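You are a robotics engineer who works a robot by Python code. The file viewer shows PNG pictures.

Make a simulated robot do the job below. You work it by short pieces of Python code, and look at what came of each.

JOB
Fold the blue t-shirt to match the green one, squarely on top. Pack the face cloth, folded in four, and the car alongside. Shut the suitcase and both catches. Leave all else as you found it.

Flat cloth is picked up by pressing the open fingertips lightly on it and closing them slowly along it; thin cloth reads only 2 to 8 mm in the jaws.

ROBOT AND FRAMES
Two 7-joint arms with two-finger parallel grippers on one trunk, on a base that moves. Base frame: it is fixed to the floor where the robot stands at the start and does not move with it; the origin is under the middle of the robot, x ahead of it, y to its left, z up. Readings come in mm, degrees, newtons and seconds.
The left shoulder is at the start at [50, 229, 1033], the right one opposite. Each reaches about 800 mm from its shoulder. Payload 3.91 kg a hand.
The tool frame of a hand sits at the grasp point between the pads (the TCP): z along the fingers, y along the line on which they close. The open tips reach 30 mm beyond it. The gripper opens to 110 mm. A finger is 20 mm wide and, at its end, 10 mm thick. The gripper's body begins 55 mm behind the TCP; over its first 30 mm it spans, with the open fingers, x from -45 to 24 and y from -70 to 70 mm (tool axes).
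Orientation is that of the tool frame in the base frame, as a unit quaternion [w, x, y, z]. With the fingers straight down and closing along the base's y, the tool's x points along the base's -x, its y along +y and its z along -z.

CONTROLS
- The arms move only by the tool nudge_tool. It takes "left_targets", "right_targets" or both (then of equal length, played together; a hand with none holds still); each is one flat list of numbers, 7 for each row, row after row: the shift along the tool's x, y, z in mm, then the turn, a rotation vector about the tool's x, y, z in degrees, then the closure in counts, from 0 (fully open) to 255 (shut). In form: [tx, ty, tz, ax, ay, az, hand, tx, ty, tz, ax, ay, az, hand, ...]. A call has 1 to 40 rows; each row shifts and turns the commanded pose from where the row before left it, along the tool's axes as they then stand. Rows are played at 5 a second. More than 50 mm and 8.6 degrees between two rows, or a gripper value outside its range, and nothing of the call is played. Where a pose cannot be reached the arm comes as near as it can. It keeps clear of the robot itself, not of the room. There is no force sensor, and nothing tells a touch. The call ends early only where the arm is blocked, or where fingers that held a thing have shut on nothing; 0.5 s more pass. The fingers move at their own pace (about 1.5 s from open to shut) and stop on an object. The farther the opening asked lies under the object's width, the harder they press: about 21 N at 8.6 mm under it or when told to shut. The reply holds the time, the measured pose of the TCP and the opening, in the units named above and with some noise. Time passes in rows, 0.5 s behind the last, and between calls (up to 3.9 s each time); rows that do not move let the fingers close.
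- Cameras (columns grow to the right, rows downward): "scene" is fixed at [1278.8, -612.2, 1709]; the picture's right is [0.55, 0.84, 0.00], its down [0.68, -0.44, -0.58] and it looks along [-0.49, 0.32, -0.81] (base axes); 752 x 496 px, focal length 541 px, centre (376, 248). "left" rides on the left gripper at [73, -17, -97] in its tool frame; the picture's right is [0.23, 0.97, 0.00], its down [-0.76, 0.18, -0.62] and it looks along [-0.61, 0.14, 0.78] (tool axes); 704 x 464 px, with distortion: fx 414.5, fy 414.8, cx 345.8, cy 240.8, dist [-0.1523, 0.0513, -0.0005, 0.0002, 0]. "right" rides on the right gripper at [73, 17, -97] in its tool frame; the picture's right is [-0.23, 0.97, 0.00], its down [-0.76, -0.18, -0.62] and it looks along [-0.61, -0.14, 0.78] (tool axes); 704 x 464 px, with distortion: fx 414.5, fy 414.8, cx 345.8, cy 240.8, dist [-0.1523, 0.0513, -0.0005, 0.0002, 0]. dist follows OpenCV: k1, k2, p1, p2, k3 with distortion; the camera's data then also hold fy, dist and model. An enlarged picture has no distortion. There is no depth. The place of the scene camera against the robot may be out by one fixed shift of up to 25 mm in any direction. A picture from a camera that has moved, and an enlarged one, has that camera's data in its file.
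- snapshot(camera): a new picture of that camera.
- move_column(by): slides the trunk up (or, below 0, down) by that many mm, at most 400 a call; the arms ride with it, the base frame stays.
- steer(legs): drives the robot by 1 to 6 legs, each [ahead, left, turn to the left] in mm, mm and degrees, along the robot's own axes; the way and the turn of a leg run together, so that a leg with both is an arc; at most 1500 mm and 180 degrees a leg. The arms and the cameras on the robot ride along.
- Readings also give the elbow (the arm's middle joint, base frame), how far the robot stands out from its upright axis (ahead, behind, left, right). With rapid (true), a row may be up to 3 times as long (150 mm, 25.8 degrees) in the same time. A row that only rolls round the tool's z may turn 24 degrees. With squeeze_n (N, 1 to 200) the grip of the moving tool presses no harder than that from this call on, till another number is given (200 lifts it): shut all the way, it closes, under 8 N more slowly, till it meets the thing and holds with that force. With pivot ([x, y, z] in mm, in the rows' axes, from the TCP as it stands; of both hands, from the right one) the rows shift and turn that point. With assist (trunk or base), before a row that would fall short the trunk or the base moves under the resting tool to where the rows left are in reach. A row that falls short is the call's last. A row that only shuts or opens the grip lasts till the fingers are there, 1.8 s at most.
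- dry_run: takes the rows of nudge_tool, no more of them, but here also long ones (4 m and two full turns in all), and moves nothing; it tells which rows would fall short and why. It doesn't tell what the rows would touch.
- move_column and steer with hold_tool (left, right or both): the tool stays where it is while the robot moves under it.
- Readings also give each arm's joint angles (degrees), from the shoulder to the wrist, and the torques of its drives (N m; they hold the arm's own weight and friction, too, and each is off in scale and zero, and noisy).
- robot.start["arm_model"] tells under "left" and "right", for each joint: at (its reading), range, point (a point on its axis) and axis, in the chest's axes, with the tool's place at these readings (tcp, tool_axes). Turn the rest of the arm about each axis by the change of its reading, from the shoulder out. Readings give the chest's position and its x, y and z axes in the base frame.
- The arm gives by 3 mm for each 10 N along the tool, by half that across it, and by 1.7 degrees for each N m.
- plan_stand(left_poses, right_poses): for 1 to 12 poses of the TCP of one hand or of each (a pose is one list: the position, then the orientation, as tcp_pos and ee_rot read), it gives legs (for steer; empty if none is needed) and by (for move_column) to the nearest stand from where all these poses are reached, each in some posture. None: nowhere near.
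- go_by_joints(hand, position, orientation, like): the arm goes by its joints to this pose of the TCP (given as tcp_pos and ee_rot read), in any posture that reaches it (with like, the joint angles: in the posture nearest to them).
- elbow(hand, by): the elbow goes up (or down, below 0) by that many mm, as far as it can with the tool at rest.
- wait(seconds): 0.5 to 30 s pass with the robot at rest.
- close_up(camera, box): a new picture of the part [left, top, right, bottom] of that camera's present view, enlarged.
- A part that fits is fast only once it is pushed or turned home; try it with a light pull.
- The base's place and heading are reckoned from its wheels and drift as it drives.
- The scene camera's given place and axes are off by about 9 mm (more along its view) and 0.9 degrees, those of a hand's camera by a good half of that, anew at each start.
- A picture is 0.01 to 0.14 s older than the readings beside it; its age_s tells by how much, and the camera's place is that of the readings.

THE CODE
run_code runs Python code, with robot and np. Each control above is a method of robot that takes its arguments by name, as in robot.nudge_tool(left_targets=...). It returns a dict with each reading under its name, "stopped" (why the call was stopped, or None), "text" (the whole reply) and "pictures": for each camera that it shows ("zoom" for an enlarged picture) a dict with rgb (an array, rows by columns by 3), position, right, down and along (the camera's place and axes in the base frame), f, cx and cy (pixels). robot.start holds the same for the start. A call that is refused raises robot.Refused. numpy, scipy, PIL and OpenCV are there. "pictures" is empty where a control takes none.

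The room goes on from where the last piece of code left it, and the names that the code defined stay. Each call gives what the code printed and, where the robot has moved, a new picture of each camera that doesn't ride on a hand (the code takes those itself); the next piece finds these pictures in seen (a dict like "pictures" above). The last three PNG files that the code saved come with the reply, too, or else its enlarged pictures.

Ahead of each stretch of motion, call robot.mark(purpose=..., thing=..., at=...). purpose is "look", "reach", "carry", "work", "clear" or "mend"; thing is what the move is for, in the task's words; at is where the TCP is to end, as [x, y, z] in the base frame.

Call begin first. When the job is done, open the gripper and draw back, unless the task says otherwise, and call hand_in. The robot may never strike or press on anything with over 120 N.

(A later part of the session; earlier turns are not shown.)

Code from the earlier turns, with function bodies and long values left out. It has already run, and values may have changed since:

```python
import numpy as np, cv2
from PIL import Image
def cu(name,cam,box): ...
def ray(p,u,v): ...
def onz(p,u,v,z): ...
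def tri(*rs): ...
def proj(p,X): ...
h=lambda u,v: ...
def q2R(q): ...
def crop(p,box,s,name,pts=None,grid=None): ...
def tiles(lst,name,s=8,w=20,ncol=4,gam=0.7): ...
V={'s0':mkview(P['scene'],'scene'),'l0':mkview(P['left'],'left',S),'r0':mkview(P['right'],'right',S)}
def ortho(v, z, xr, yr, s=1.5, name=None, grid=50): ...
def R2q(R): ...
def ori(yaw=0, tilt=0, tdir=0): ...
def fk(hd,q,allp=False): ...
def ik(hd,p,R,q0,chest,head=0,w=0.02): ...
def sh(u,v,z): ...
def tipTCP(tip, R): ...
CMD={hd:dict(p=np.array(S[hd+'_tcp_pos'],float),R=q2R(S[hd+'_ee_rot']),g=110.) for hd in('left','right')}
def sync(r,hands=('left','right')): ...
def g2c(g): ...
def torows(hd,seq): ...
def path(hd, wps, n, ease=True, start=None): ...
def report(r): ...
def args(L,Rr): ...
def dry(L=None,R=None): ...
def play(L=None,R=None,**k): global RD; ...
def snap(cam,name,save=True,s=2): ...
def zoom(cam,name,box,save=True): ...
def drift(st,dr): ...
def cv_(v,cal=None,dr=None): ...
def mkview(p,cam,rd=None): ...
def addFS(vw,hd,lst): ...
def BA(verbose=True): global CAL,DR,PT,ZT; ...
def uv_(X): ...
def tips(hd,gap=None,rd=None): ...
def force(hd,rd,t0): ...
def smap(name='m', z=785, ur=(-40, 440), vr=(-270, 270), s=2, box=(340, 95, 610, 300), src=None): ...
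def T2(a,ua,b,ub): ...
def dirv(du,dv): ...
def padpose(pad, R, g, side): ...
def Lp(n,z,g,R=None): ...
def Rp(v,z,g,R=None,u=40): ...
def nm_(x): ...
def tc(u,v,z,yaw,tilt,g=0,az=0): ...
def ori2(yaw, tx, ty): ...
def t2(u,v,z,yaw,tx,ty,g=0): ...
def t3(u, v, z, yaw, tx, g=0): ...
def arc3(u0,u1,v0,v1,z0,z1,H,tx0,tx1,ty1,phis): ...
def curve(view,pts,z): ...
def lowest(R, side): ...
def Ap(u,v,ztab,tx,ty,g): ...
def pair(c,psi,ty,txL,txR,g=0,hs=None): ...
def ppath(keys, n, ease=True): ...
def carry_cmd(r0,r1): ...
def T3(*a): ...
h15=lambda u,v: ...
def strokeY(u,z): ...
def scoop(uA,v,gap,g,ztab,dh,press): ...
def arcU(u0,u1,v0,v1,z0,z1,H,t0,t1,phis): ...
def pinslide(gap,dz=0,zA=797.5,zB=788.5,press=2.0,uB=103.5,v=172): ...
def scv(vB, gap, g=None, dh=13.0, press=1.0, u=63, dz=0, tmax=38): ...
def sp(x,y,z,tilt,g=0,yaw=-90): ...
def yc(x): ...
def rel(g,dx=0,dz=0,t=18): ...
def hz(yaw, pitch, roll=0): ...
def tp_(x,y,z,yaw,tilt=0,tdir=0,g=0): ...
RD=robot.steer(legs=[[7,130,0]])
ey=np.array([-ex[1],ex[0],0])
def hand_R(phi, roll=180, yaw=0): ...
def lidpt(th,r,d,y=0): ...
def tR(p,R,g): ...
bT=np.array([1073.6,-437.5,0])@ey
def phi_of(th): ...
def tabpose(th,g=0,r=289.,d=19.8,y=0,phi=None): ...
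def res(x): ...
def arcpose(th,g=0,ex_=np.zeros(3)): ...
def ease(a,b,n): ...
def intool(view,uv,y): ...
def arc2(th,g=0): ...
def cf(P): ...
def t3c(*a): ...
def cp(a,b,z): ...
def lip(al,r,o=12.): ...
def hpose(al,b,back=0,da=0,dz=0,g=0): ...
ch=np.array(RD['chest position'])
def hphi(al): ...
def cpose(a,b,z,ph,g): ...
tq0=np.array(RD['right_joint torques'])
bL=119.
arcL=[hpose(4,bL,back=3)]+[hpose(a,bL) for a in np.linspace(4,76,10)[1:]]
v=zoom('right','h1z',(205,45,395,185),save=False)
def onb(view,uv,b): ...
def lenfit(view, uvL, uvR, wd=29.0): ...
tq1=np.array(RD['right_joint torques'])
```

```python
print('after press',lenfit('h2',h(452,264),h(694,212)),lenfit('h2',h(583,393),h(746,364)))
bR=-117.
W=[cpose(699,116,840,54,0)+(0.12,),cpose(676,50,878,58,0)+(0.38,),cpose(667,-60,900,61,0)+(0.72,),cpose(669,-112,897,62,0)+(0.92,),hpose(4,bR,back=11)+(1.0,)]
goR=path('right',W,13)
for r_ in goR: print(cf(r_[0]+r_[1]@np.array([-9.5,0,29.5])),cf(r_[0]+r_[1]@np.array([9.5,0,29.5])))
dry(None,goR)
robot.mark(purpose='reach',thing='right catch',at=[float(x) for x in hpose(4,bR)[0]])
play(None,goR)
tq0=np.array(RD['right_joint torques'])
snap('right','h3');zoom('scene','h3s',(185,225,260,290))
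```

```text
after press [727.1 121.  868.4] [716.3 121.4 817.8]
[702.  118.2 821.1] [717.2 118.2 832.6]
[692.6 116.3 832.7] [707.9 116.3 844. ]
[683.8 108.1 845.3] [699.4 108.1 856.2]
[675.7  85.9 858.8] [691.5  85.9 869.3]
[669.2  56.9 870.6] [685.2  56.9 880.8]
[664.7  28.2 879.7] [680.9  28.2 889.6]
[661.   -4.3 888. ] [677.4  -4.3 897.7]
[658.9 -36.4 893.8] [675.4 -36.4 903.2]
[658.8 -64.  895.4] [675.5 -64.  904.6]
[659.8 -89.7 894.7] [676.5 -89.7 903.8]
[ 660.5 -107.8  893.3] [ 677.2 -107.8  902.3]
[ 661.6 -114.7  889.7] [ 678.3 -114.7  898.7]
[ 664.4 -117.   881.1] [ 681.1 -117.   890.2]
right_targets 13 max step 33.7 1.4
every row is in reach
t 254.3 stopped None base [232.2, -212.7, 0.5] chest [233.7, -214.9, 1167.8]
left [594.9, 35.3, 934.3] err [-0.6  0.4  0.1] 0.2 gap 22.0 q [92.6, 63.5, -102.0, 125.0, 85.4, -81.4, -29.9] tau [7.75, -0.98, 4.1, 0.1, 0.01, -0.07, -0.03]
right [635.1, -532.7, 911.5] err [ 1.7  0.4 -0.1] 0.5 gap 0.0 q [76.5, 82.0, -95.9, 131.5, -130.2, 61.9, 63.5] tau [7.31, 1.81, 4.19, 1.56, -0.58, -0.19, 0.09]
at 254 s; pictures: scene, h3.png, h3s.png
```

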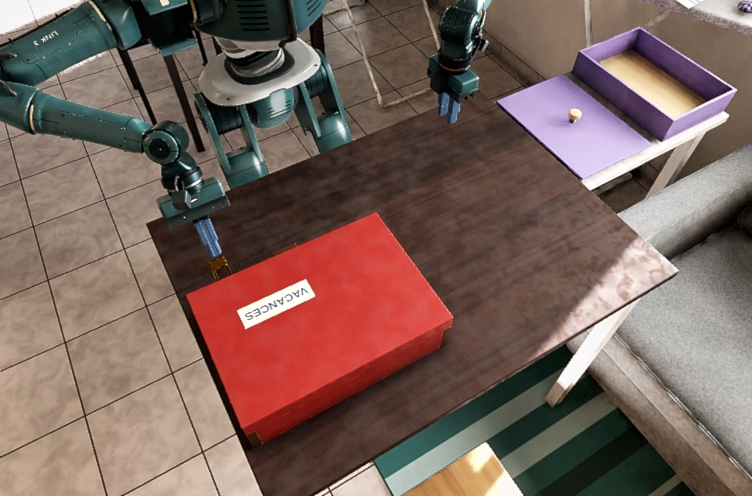

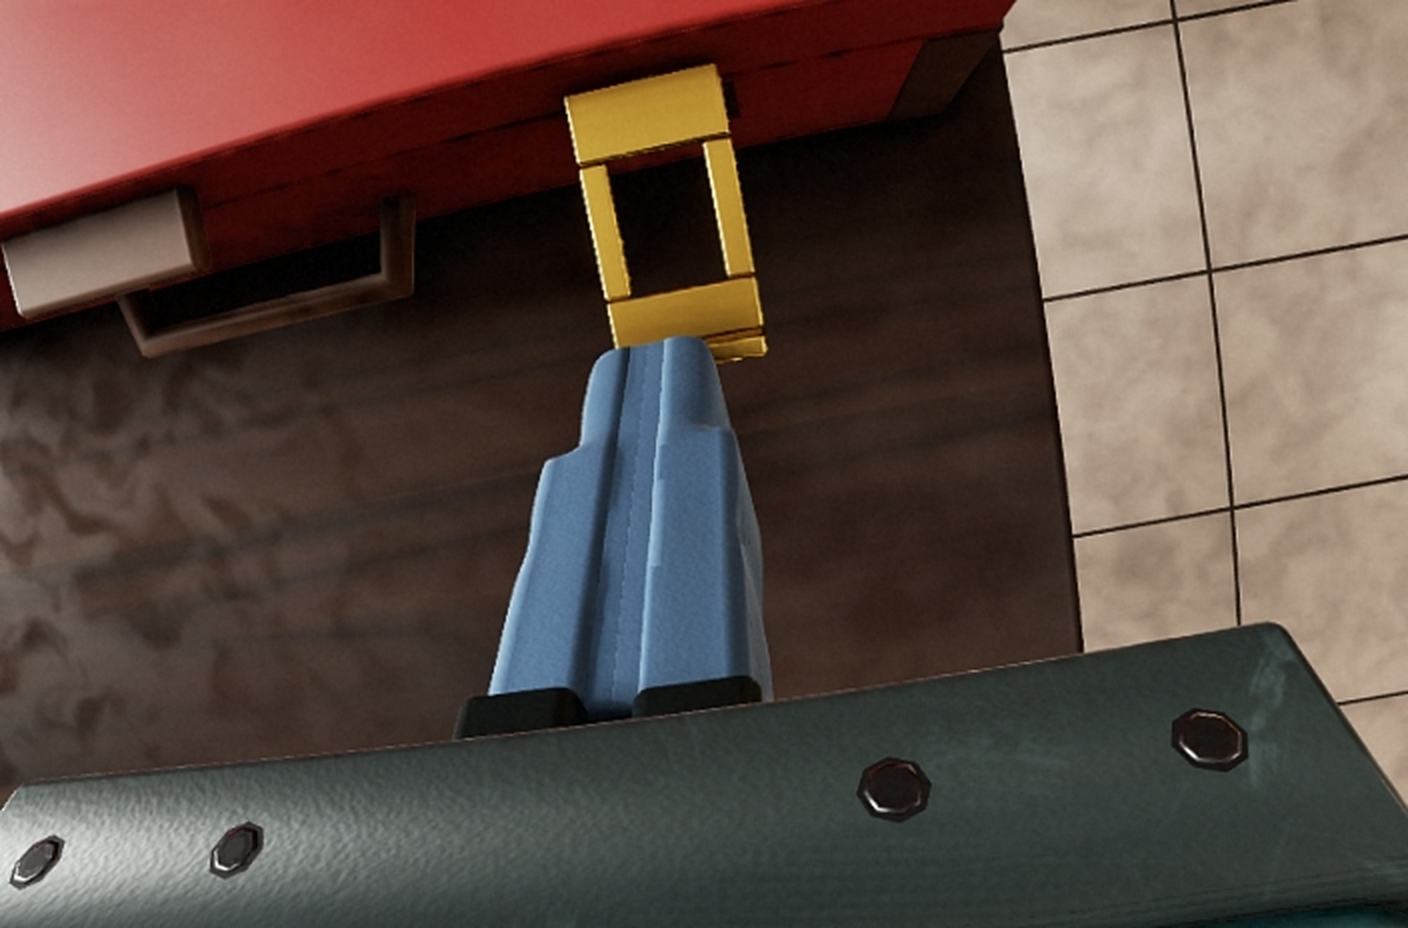

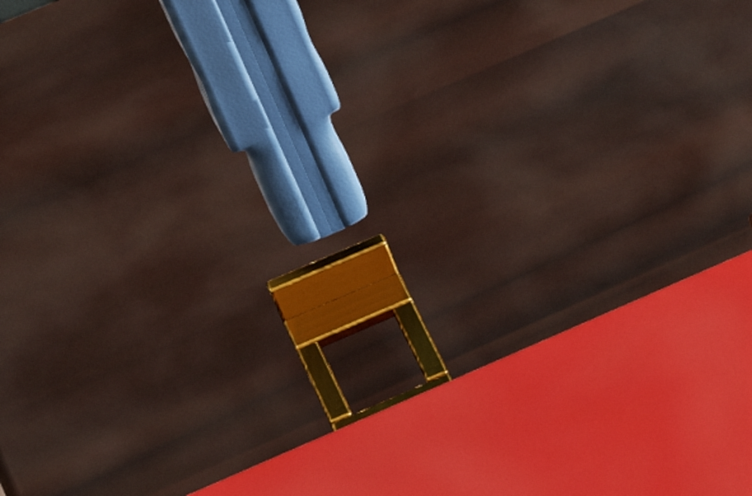

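```python
r1=lenfit('h3',h(565,98),h(715,64));r2=lenfit('h3',h(608,303),h(755,274));print(r1,r2)
dlt=((r1-np.array([729.9,0,867.7]))+(r2-np.array([690.5,0,864.4])))/2;print(dlt)
if abs(dlt[0])<6 and abs(dlt[2])<6:
    HA,HZ=730.+dlt[0]-0.7,867.+dlt[2]+0.6;bR=dlt[1]-1
    robot.mark(purpose='work',thing='right catch',at=[float(x) for x in hpose(90,bR)[0]])
    play(None,[hpose(4,bR,back=3)]+[hpose(a,bR) for a in np.r_[np.linspace(4,76,10)[1:],82]])
    tq1=np.array(RD['right_joint torques'])
    snap('right','h4')
```

```text
[ 730.  -118.7  867.4] [ 690.6 -119.   865.3]
[   0.1 -118.9    0.3]
t 256.9 stopped None base [232.2, -212.7, 0.5] chest [233.5, -214.6, 1166.6]
left [594.8, 35.3, 934.4] err [-0.7  0.4  0.2] 0.2 gap 22.0 q [92.8, 63.5, -102.0, 125.0, 85.5, -81.5, -29.9] tau [7.63, -0.71, 4.12, -0.08, -0.03, -0.05, -0.02]
right [668.5, -536.6, 843.9] err [2.  1.  0.4] 0.7 gap 0.0 q [69.5, 75.4, -103.7, 122.0, -154.5, 49.5, 78.5] tau [8.24, 3.09, 4.36, 2.26, -0.5, -0.23, -0.05]
at 257 s; pictures: scene, h4.png
```

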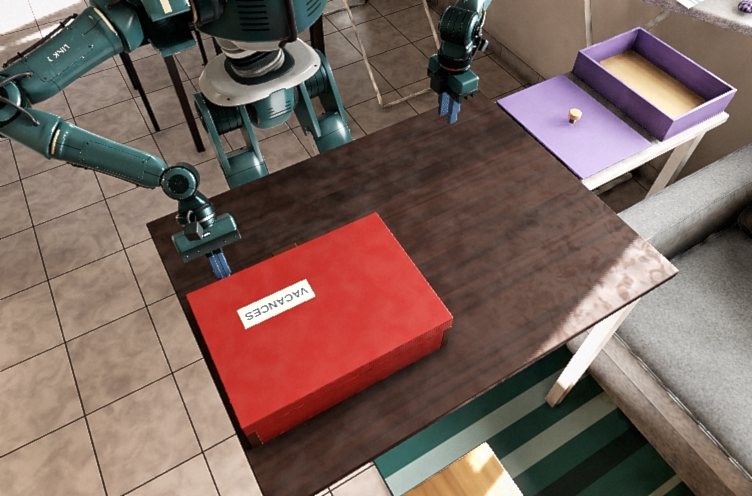

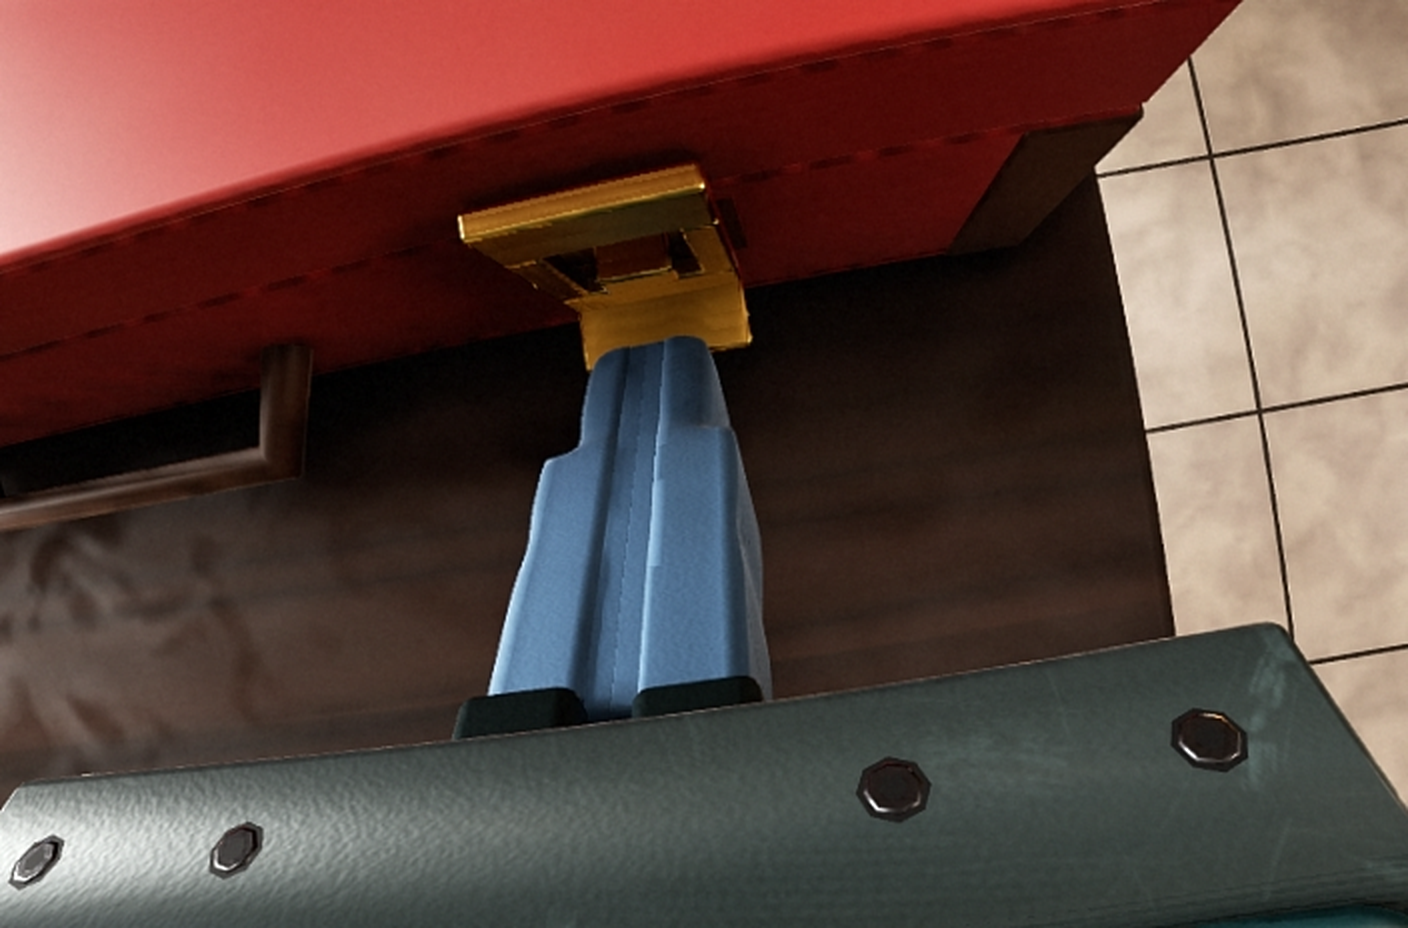

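```python
print(lenfit('h4',h(462,240),h(702,188)),lenfit('h4',h(588,370),h(751,343)))
play(None,[hpose(87,bR),hpose(90,bR)])
print(force('right',RD,tq1))
snap('right','h5')
```

```text
[ 726.7 -119.5  868.4] [ 716.1 -119.1  818.4]
t 257.4 stopped None base [232.1, -212.7, 0.5] chest [232.4, -214.4, 1166.9]
left [593.8, 35.0, 934.8] err [-1.7  0.1  0.6] 0.1 gap 22.0 q [92.7, 63.5, -102.0, 125.0, 85.5, -81.5, -29.9] tau [7.42, -0.74, 4.1, 0.0, -0.05, -0.02, -0.01]
right [672.0, -537.2, 842.0] err [-1.   0.7  0.9] 0.5 gap 0.0 q [68.9, 74.8, -103.5, 121.1, -155.8, 49.0, 79.4] tau [8.9, 2.1, 5.05, -0.21, -1.28, -0.4, -0.01]
[-9.9  0.3  6.6]
at 257 s; pictures: scene, h5.png
```

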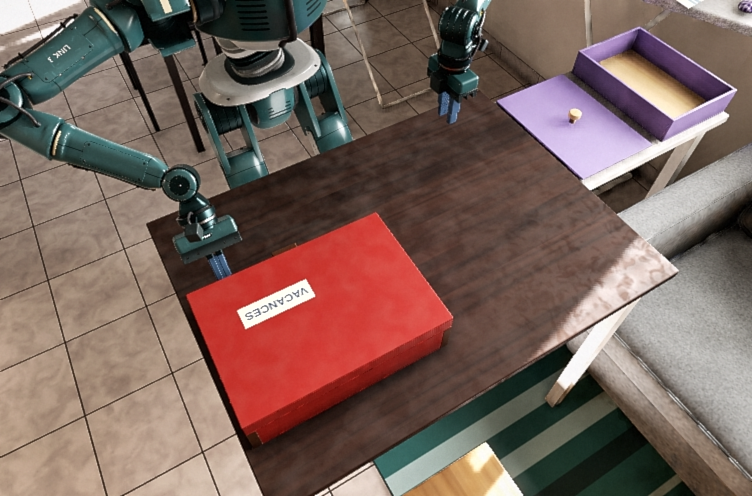

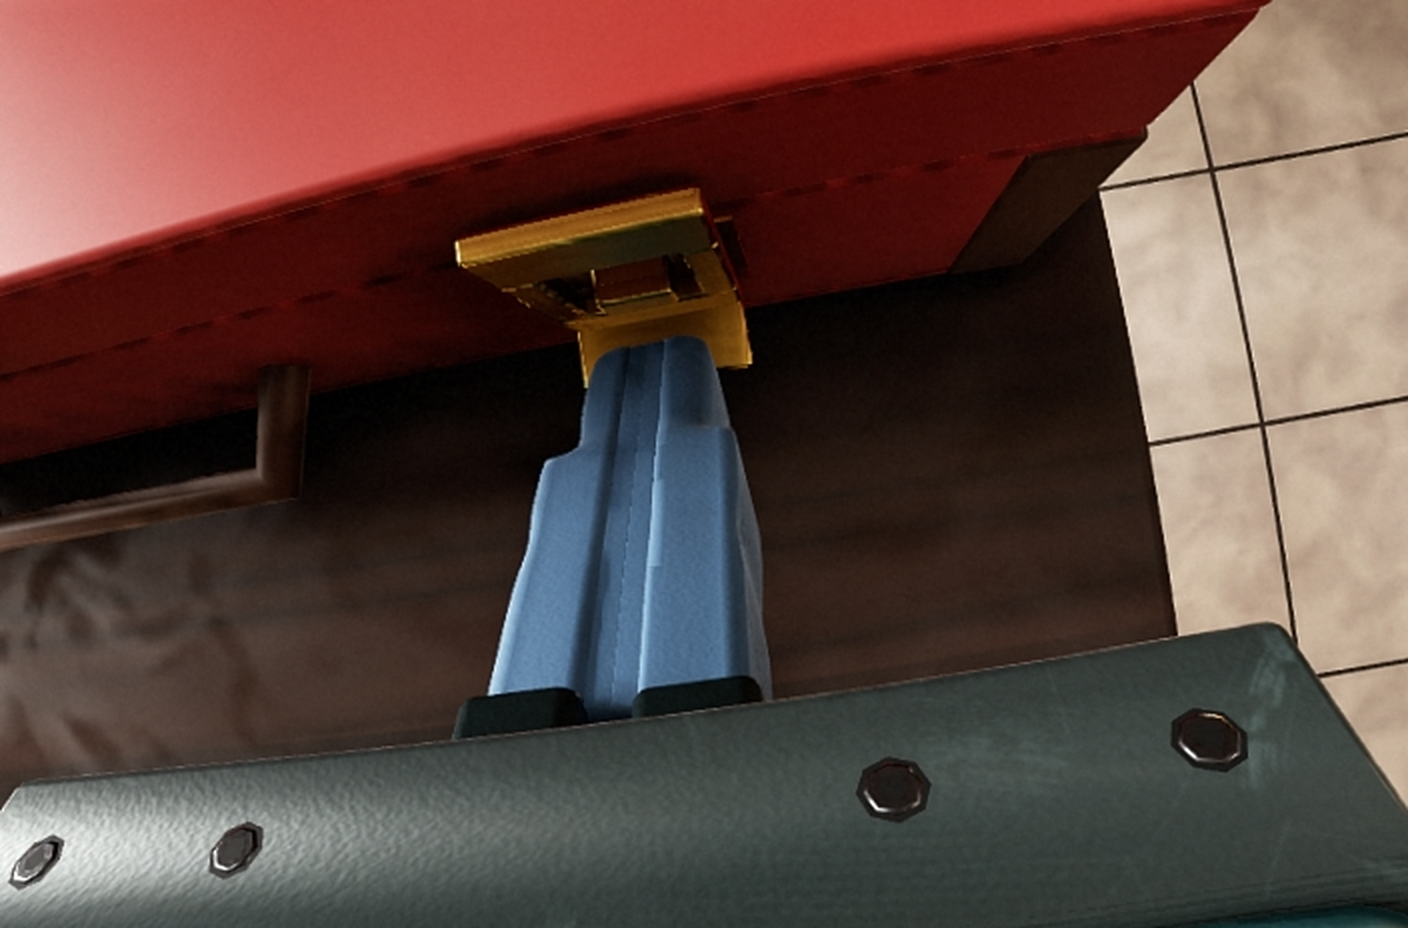

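```python
def viewat(p,R):
    w=cv_(V['h5']);Rr_=w['R'];w2=dict(w)
    w2['position']=p+R@(Rr_.T@(w['position']-w['t']))
    for k in('right','down','along'): w2[k]=R@(Rr_.T@w[k])
    return w2
q=np.array(RD['right_joint angles'])
pts=np.array([cp(727,119,845),cp(727,-119,845)])
for a,b,z,ph,yw in ((635,-90,895,50,25),(625,-110,900,48,30),(620,-130,905,48,35),(615,-100,900,45,30),(610,-140,910,45,38),(640,20,885,50,0)):
    R=hand_R(ph,180,yw);p=cp(a,b,z)-R@np.array([0,0,29.5])
    print((a,b,z,ph,yw),ik('right',p,R,q,ch,.5),proj(viewat(p,R),pts).ravel())
```

```text
(635, -90, 895, 50, 25) (array([  69.6,   95.2,  -97.7,  139.1, -138.4,   36.8,   43. ]), 0.0, 0.0, array([ 278.2, -753.8, 1169.2])) [ 58.5 -28.6 464.6  32. ]
(625, -110, 900, 48, 30) (array([  62.2,  101.9,  -91.9,  137.3, -127.6,   26.4,   26.5]), 0.0, 0.0, array([ 247.7, -751. , 1188.8])) [ 75.2 -59.3 445.2  22.8]
(620, -130, 905, 48, 35) (array([  67.4,  105.8,  -95.1,  133.7, -103.4,   24.6,   -2.1]), 0.0, 0.0, array([ 226.2, -747.4, 1192.2])) [ 84.8 -93.  427.9  13.3]
(615, -100, 900, 45, 30) (array([  57.8,  103.1,  -91.8,  139.8, -141.5,   22.3,   38.3]), 0.0, 0.0, array([ 244. , -750.1, 1195.2])) [106.1 -53.9 471.3  21.3]
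(610, -140, 910, 45, 38) (array([  83.6,  111. , -109.2,  132.3,  -88.3,   26.7,  -23.6]), 0.0, 0.0, array([ 193.3, -740.2, 1172.6])) [117.  -96.7 430.3  10.9]
(640, 20, 885, 50, 0) (array([  67.6,   55.2,  -98.3,  142. , -158.8,   87.3,   95.7]), 2.2, 0.2, array([ 464.2, -684.9, 1092.5])) [133.9  73.5 624.3 -43.4]
at 257 s; pictures: none, as the robot has not moved
```

```python
W=[cpose(700,bR,838,53,4)+(0.2,),cpose(668,bR,866,56,45)+(0.55,),cpose(632,bR,925,66,90)+(1.0,)]
Rr=path('right',W,10)
cl_=CMD['left'];Ll=[(cl_['p'],cl_['R'],22+(90-22)*(i+1)/10) for i in range(10)]
dry(Ll,Rr)
robot.mark(purpose='clear',thing='suitcase',at=[float(x) for x in W[-1][0]])
play(Ll[:5],Rr[:5]);snap('right','f0')
play(Ll[5:],Rr[5:]);snap('right','f1');zoom('scene','f1s',(150,170,490,460))
```

```text
left_targets 10 max step 0.0 0.0
right_targets 10 max step 17.0 2.6
every row is in reach
t 259.0 stopped None base [232.2, -212.7, 0.5] chest [233.7, -214.8, 1166.9]
left [594.8, 34.9, 934.5] err [-0.7  0.   0.3] 0.1 gap 56.5 q [92.7, 63.5, -101.9, 125.1, 85.5, -81.5, -29.9] tau [7.73, -0.32, 4.15, 0.08, 0.0, -0.06, -0.01]
right [632.8, -535.4, 885.7] err [2.7 0.4 0. ] 0.8 gap 39.6 q [72.4, 82.9, -100.8, 132.3, -146.8, 55.2, 72.8] tau [5.81, 1.94, 3.83, 1.99, -0.59, -0.2, 0.03]
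t 260.3 stopped None base [232.2, -212.7, 0.5] chest [233.5, -214.8, 1166.9]
left [594.6, 35.1, 934.5] err [-0.9  0.2  0.3] 0.2 gap 89.6 q [92.7, 63.6, -101.9, 125.1, 85.5, -81.5, -29.9] tau [7.83, -0.47, 4.3, 0.07, 0.0, -0.05, -0.04]
right [596.4, -534.4, 952.2] err [ 1.8 -0.3  0.3] 0.7 gap 90.0 q [81.1, 88.5, -91.3, 138.8, -118.4, 69.5, 58.6] tau [5.71, 1.53, 3.68, 0.27, -0.34, -0.32, 0.01]
at 260 s; pictures: scene, f0.png, f1.png, f1s.png
```

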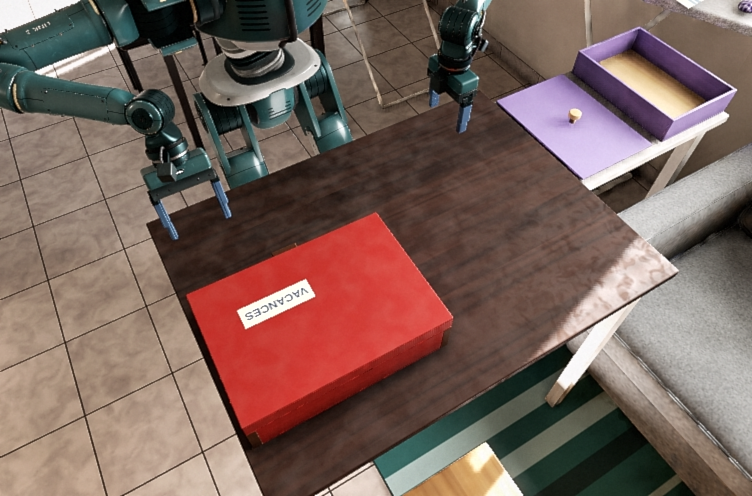

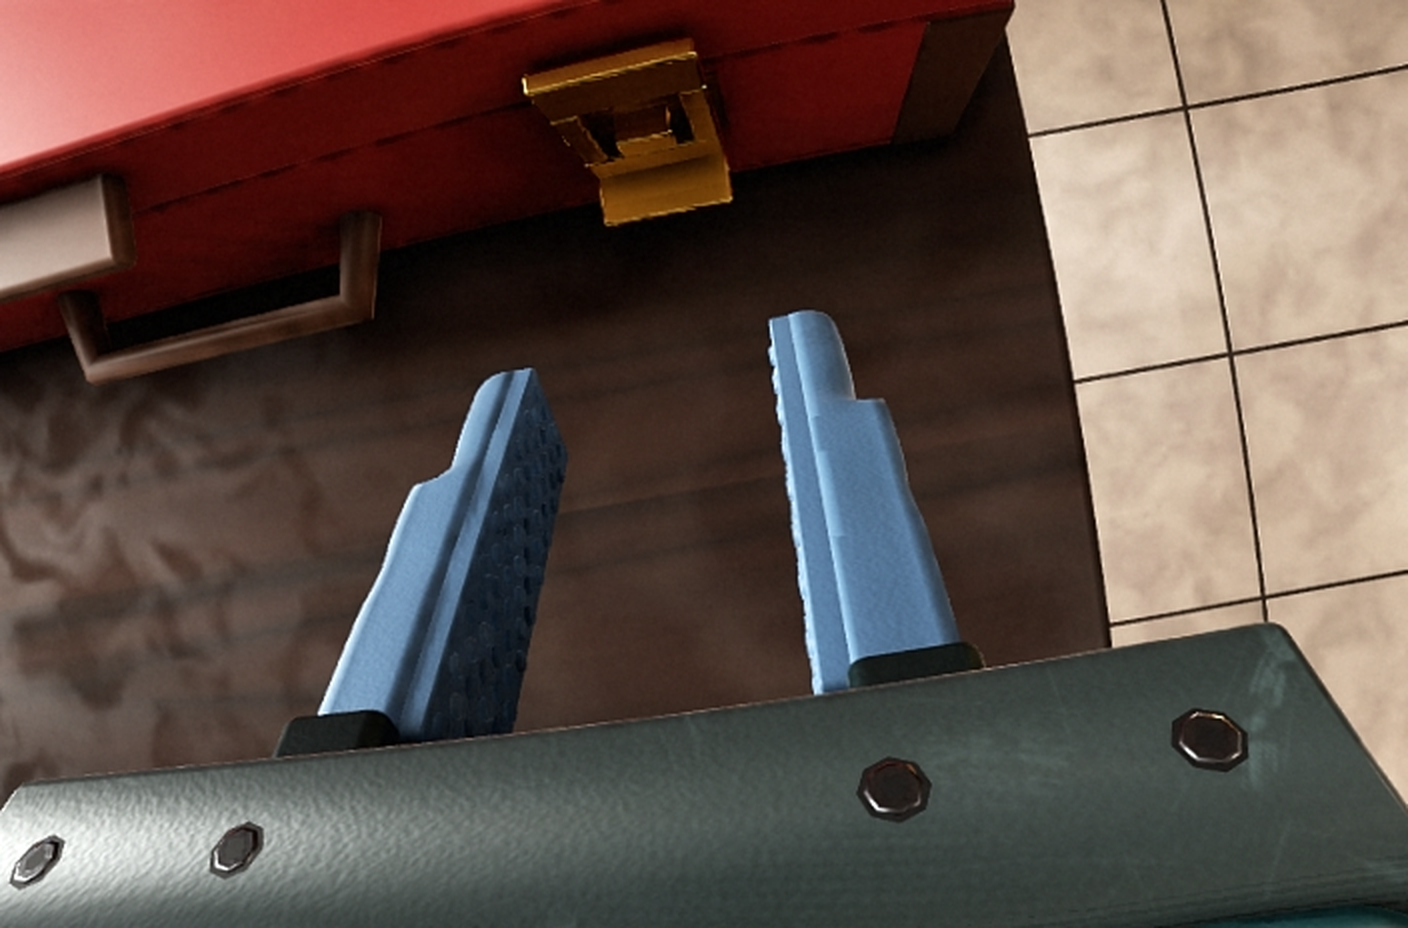

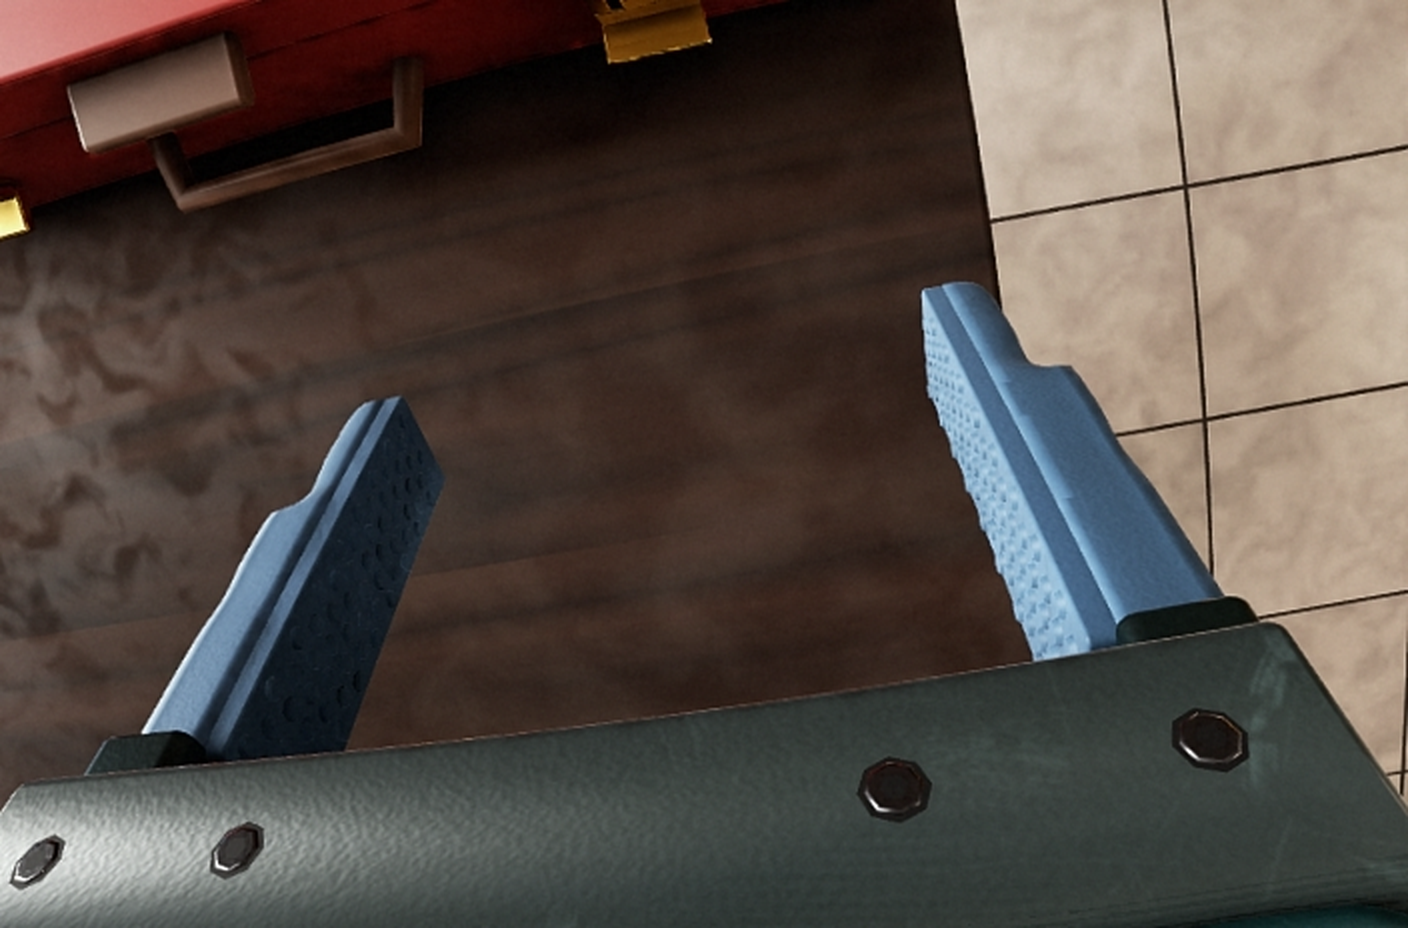

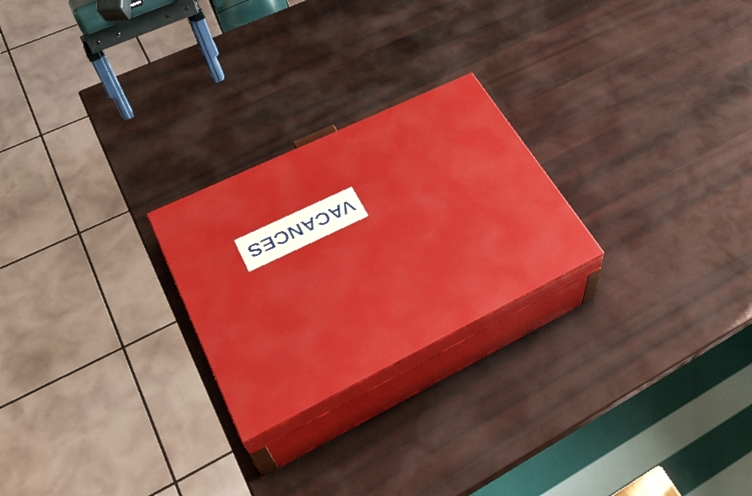

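```python
w=cv_(V['f1']);print('left lip shut would be at',proj(w,cp(716,106,818)[None])*2,'seen at (29,230)')
snap('scene','fin',save=False)
a=V['s0']['rgb'];b=V['fin']['rgb'];Image.fromarray(np.vstack([a,b])).save('cmp.png')
```

```text
left lip shut would be at [[ 32.2 230.6]] seen at (29,230)
at 260 s; pictures: cmp.png
```

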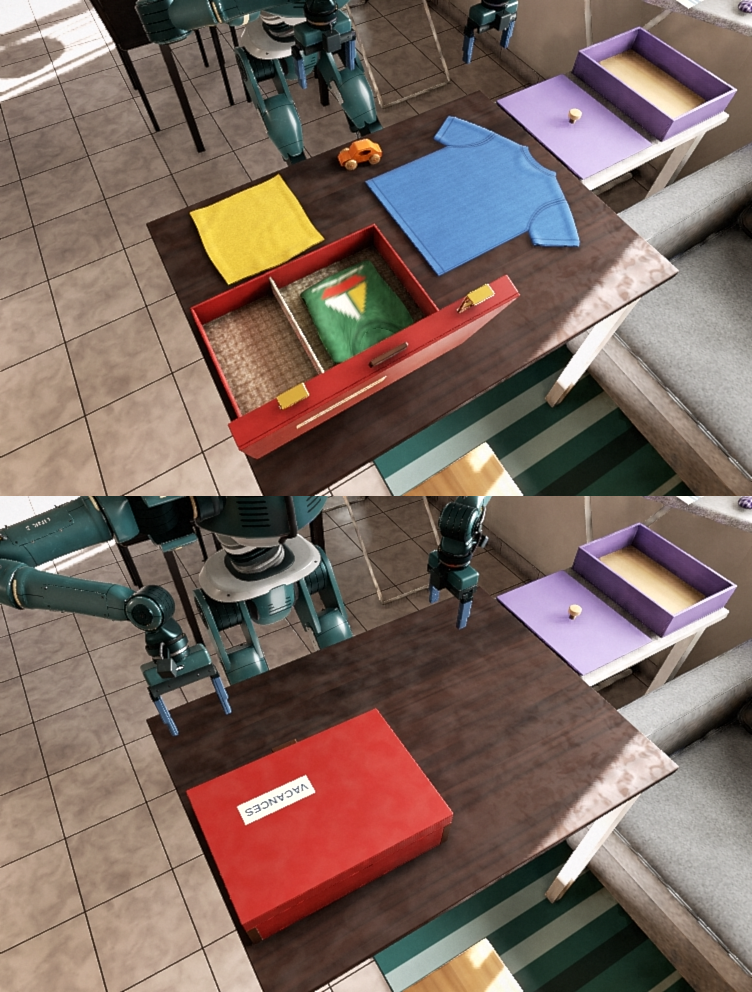

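Request:
hand_in()

```text
Handed in.
```

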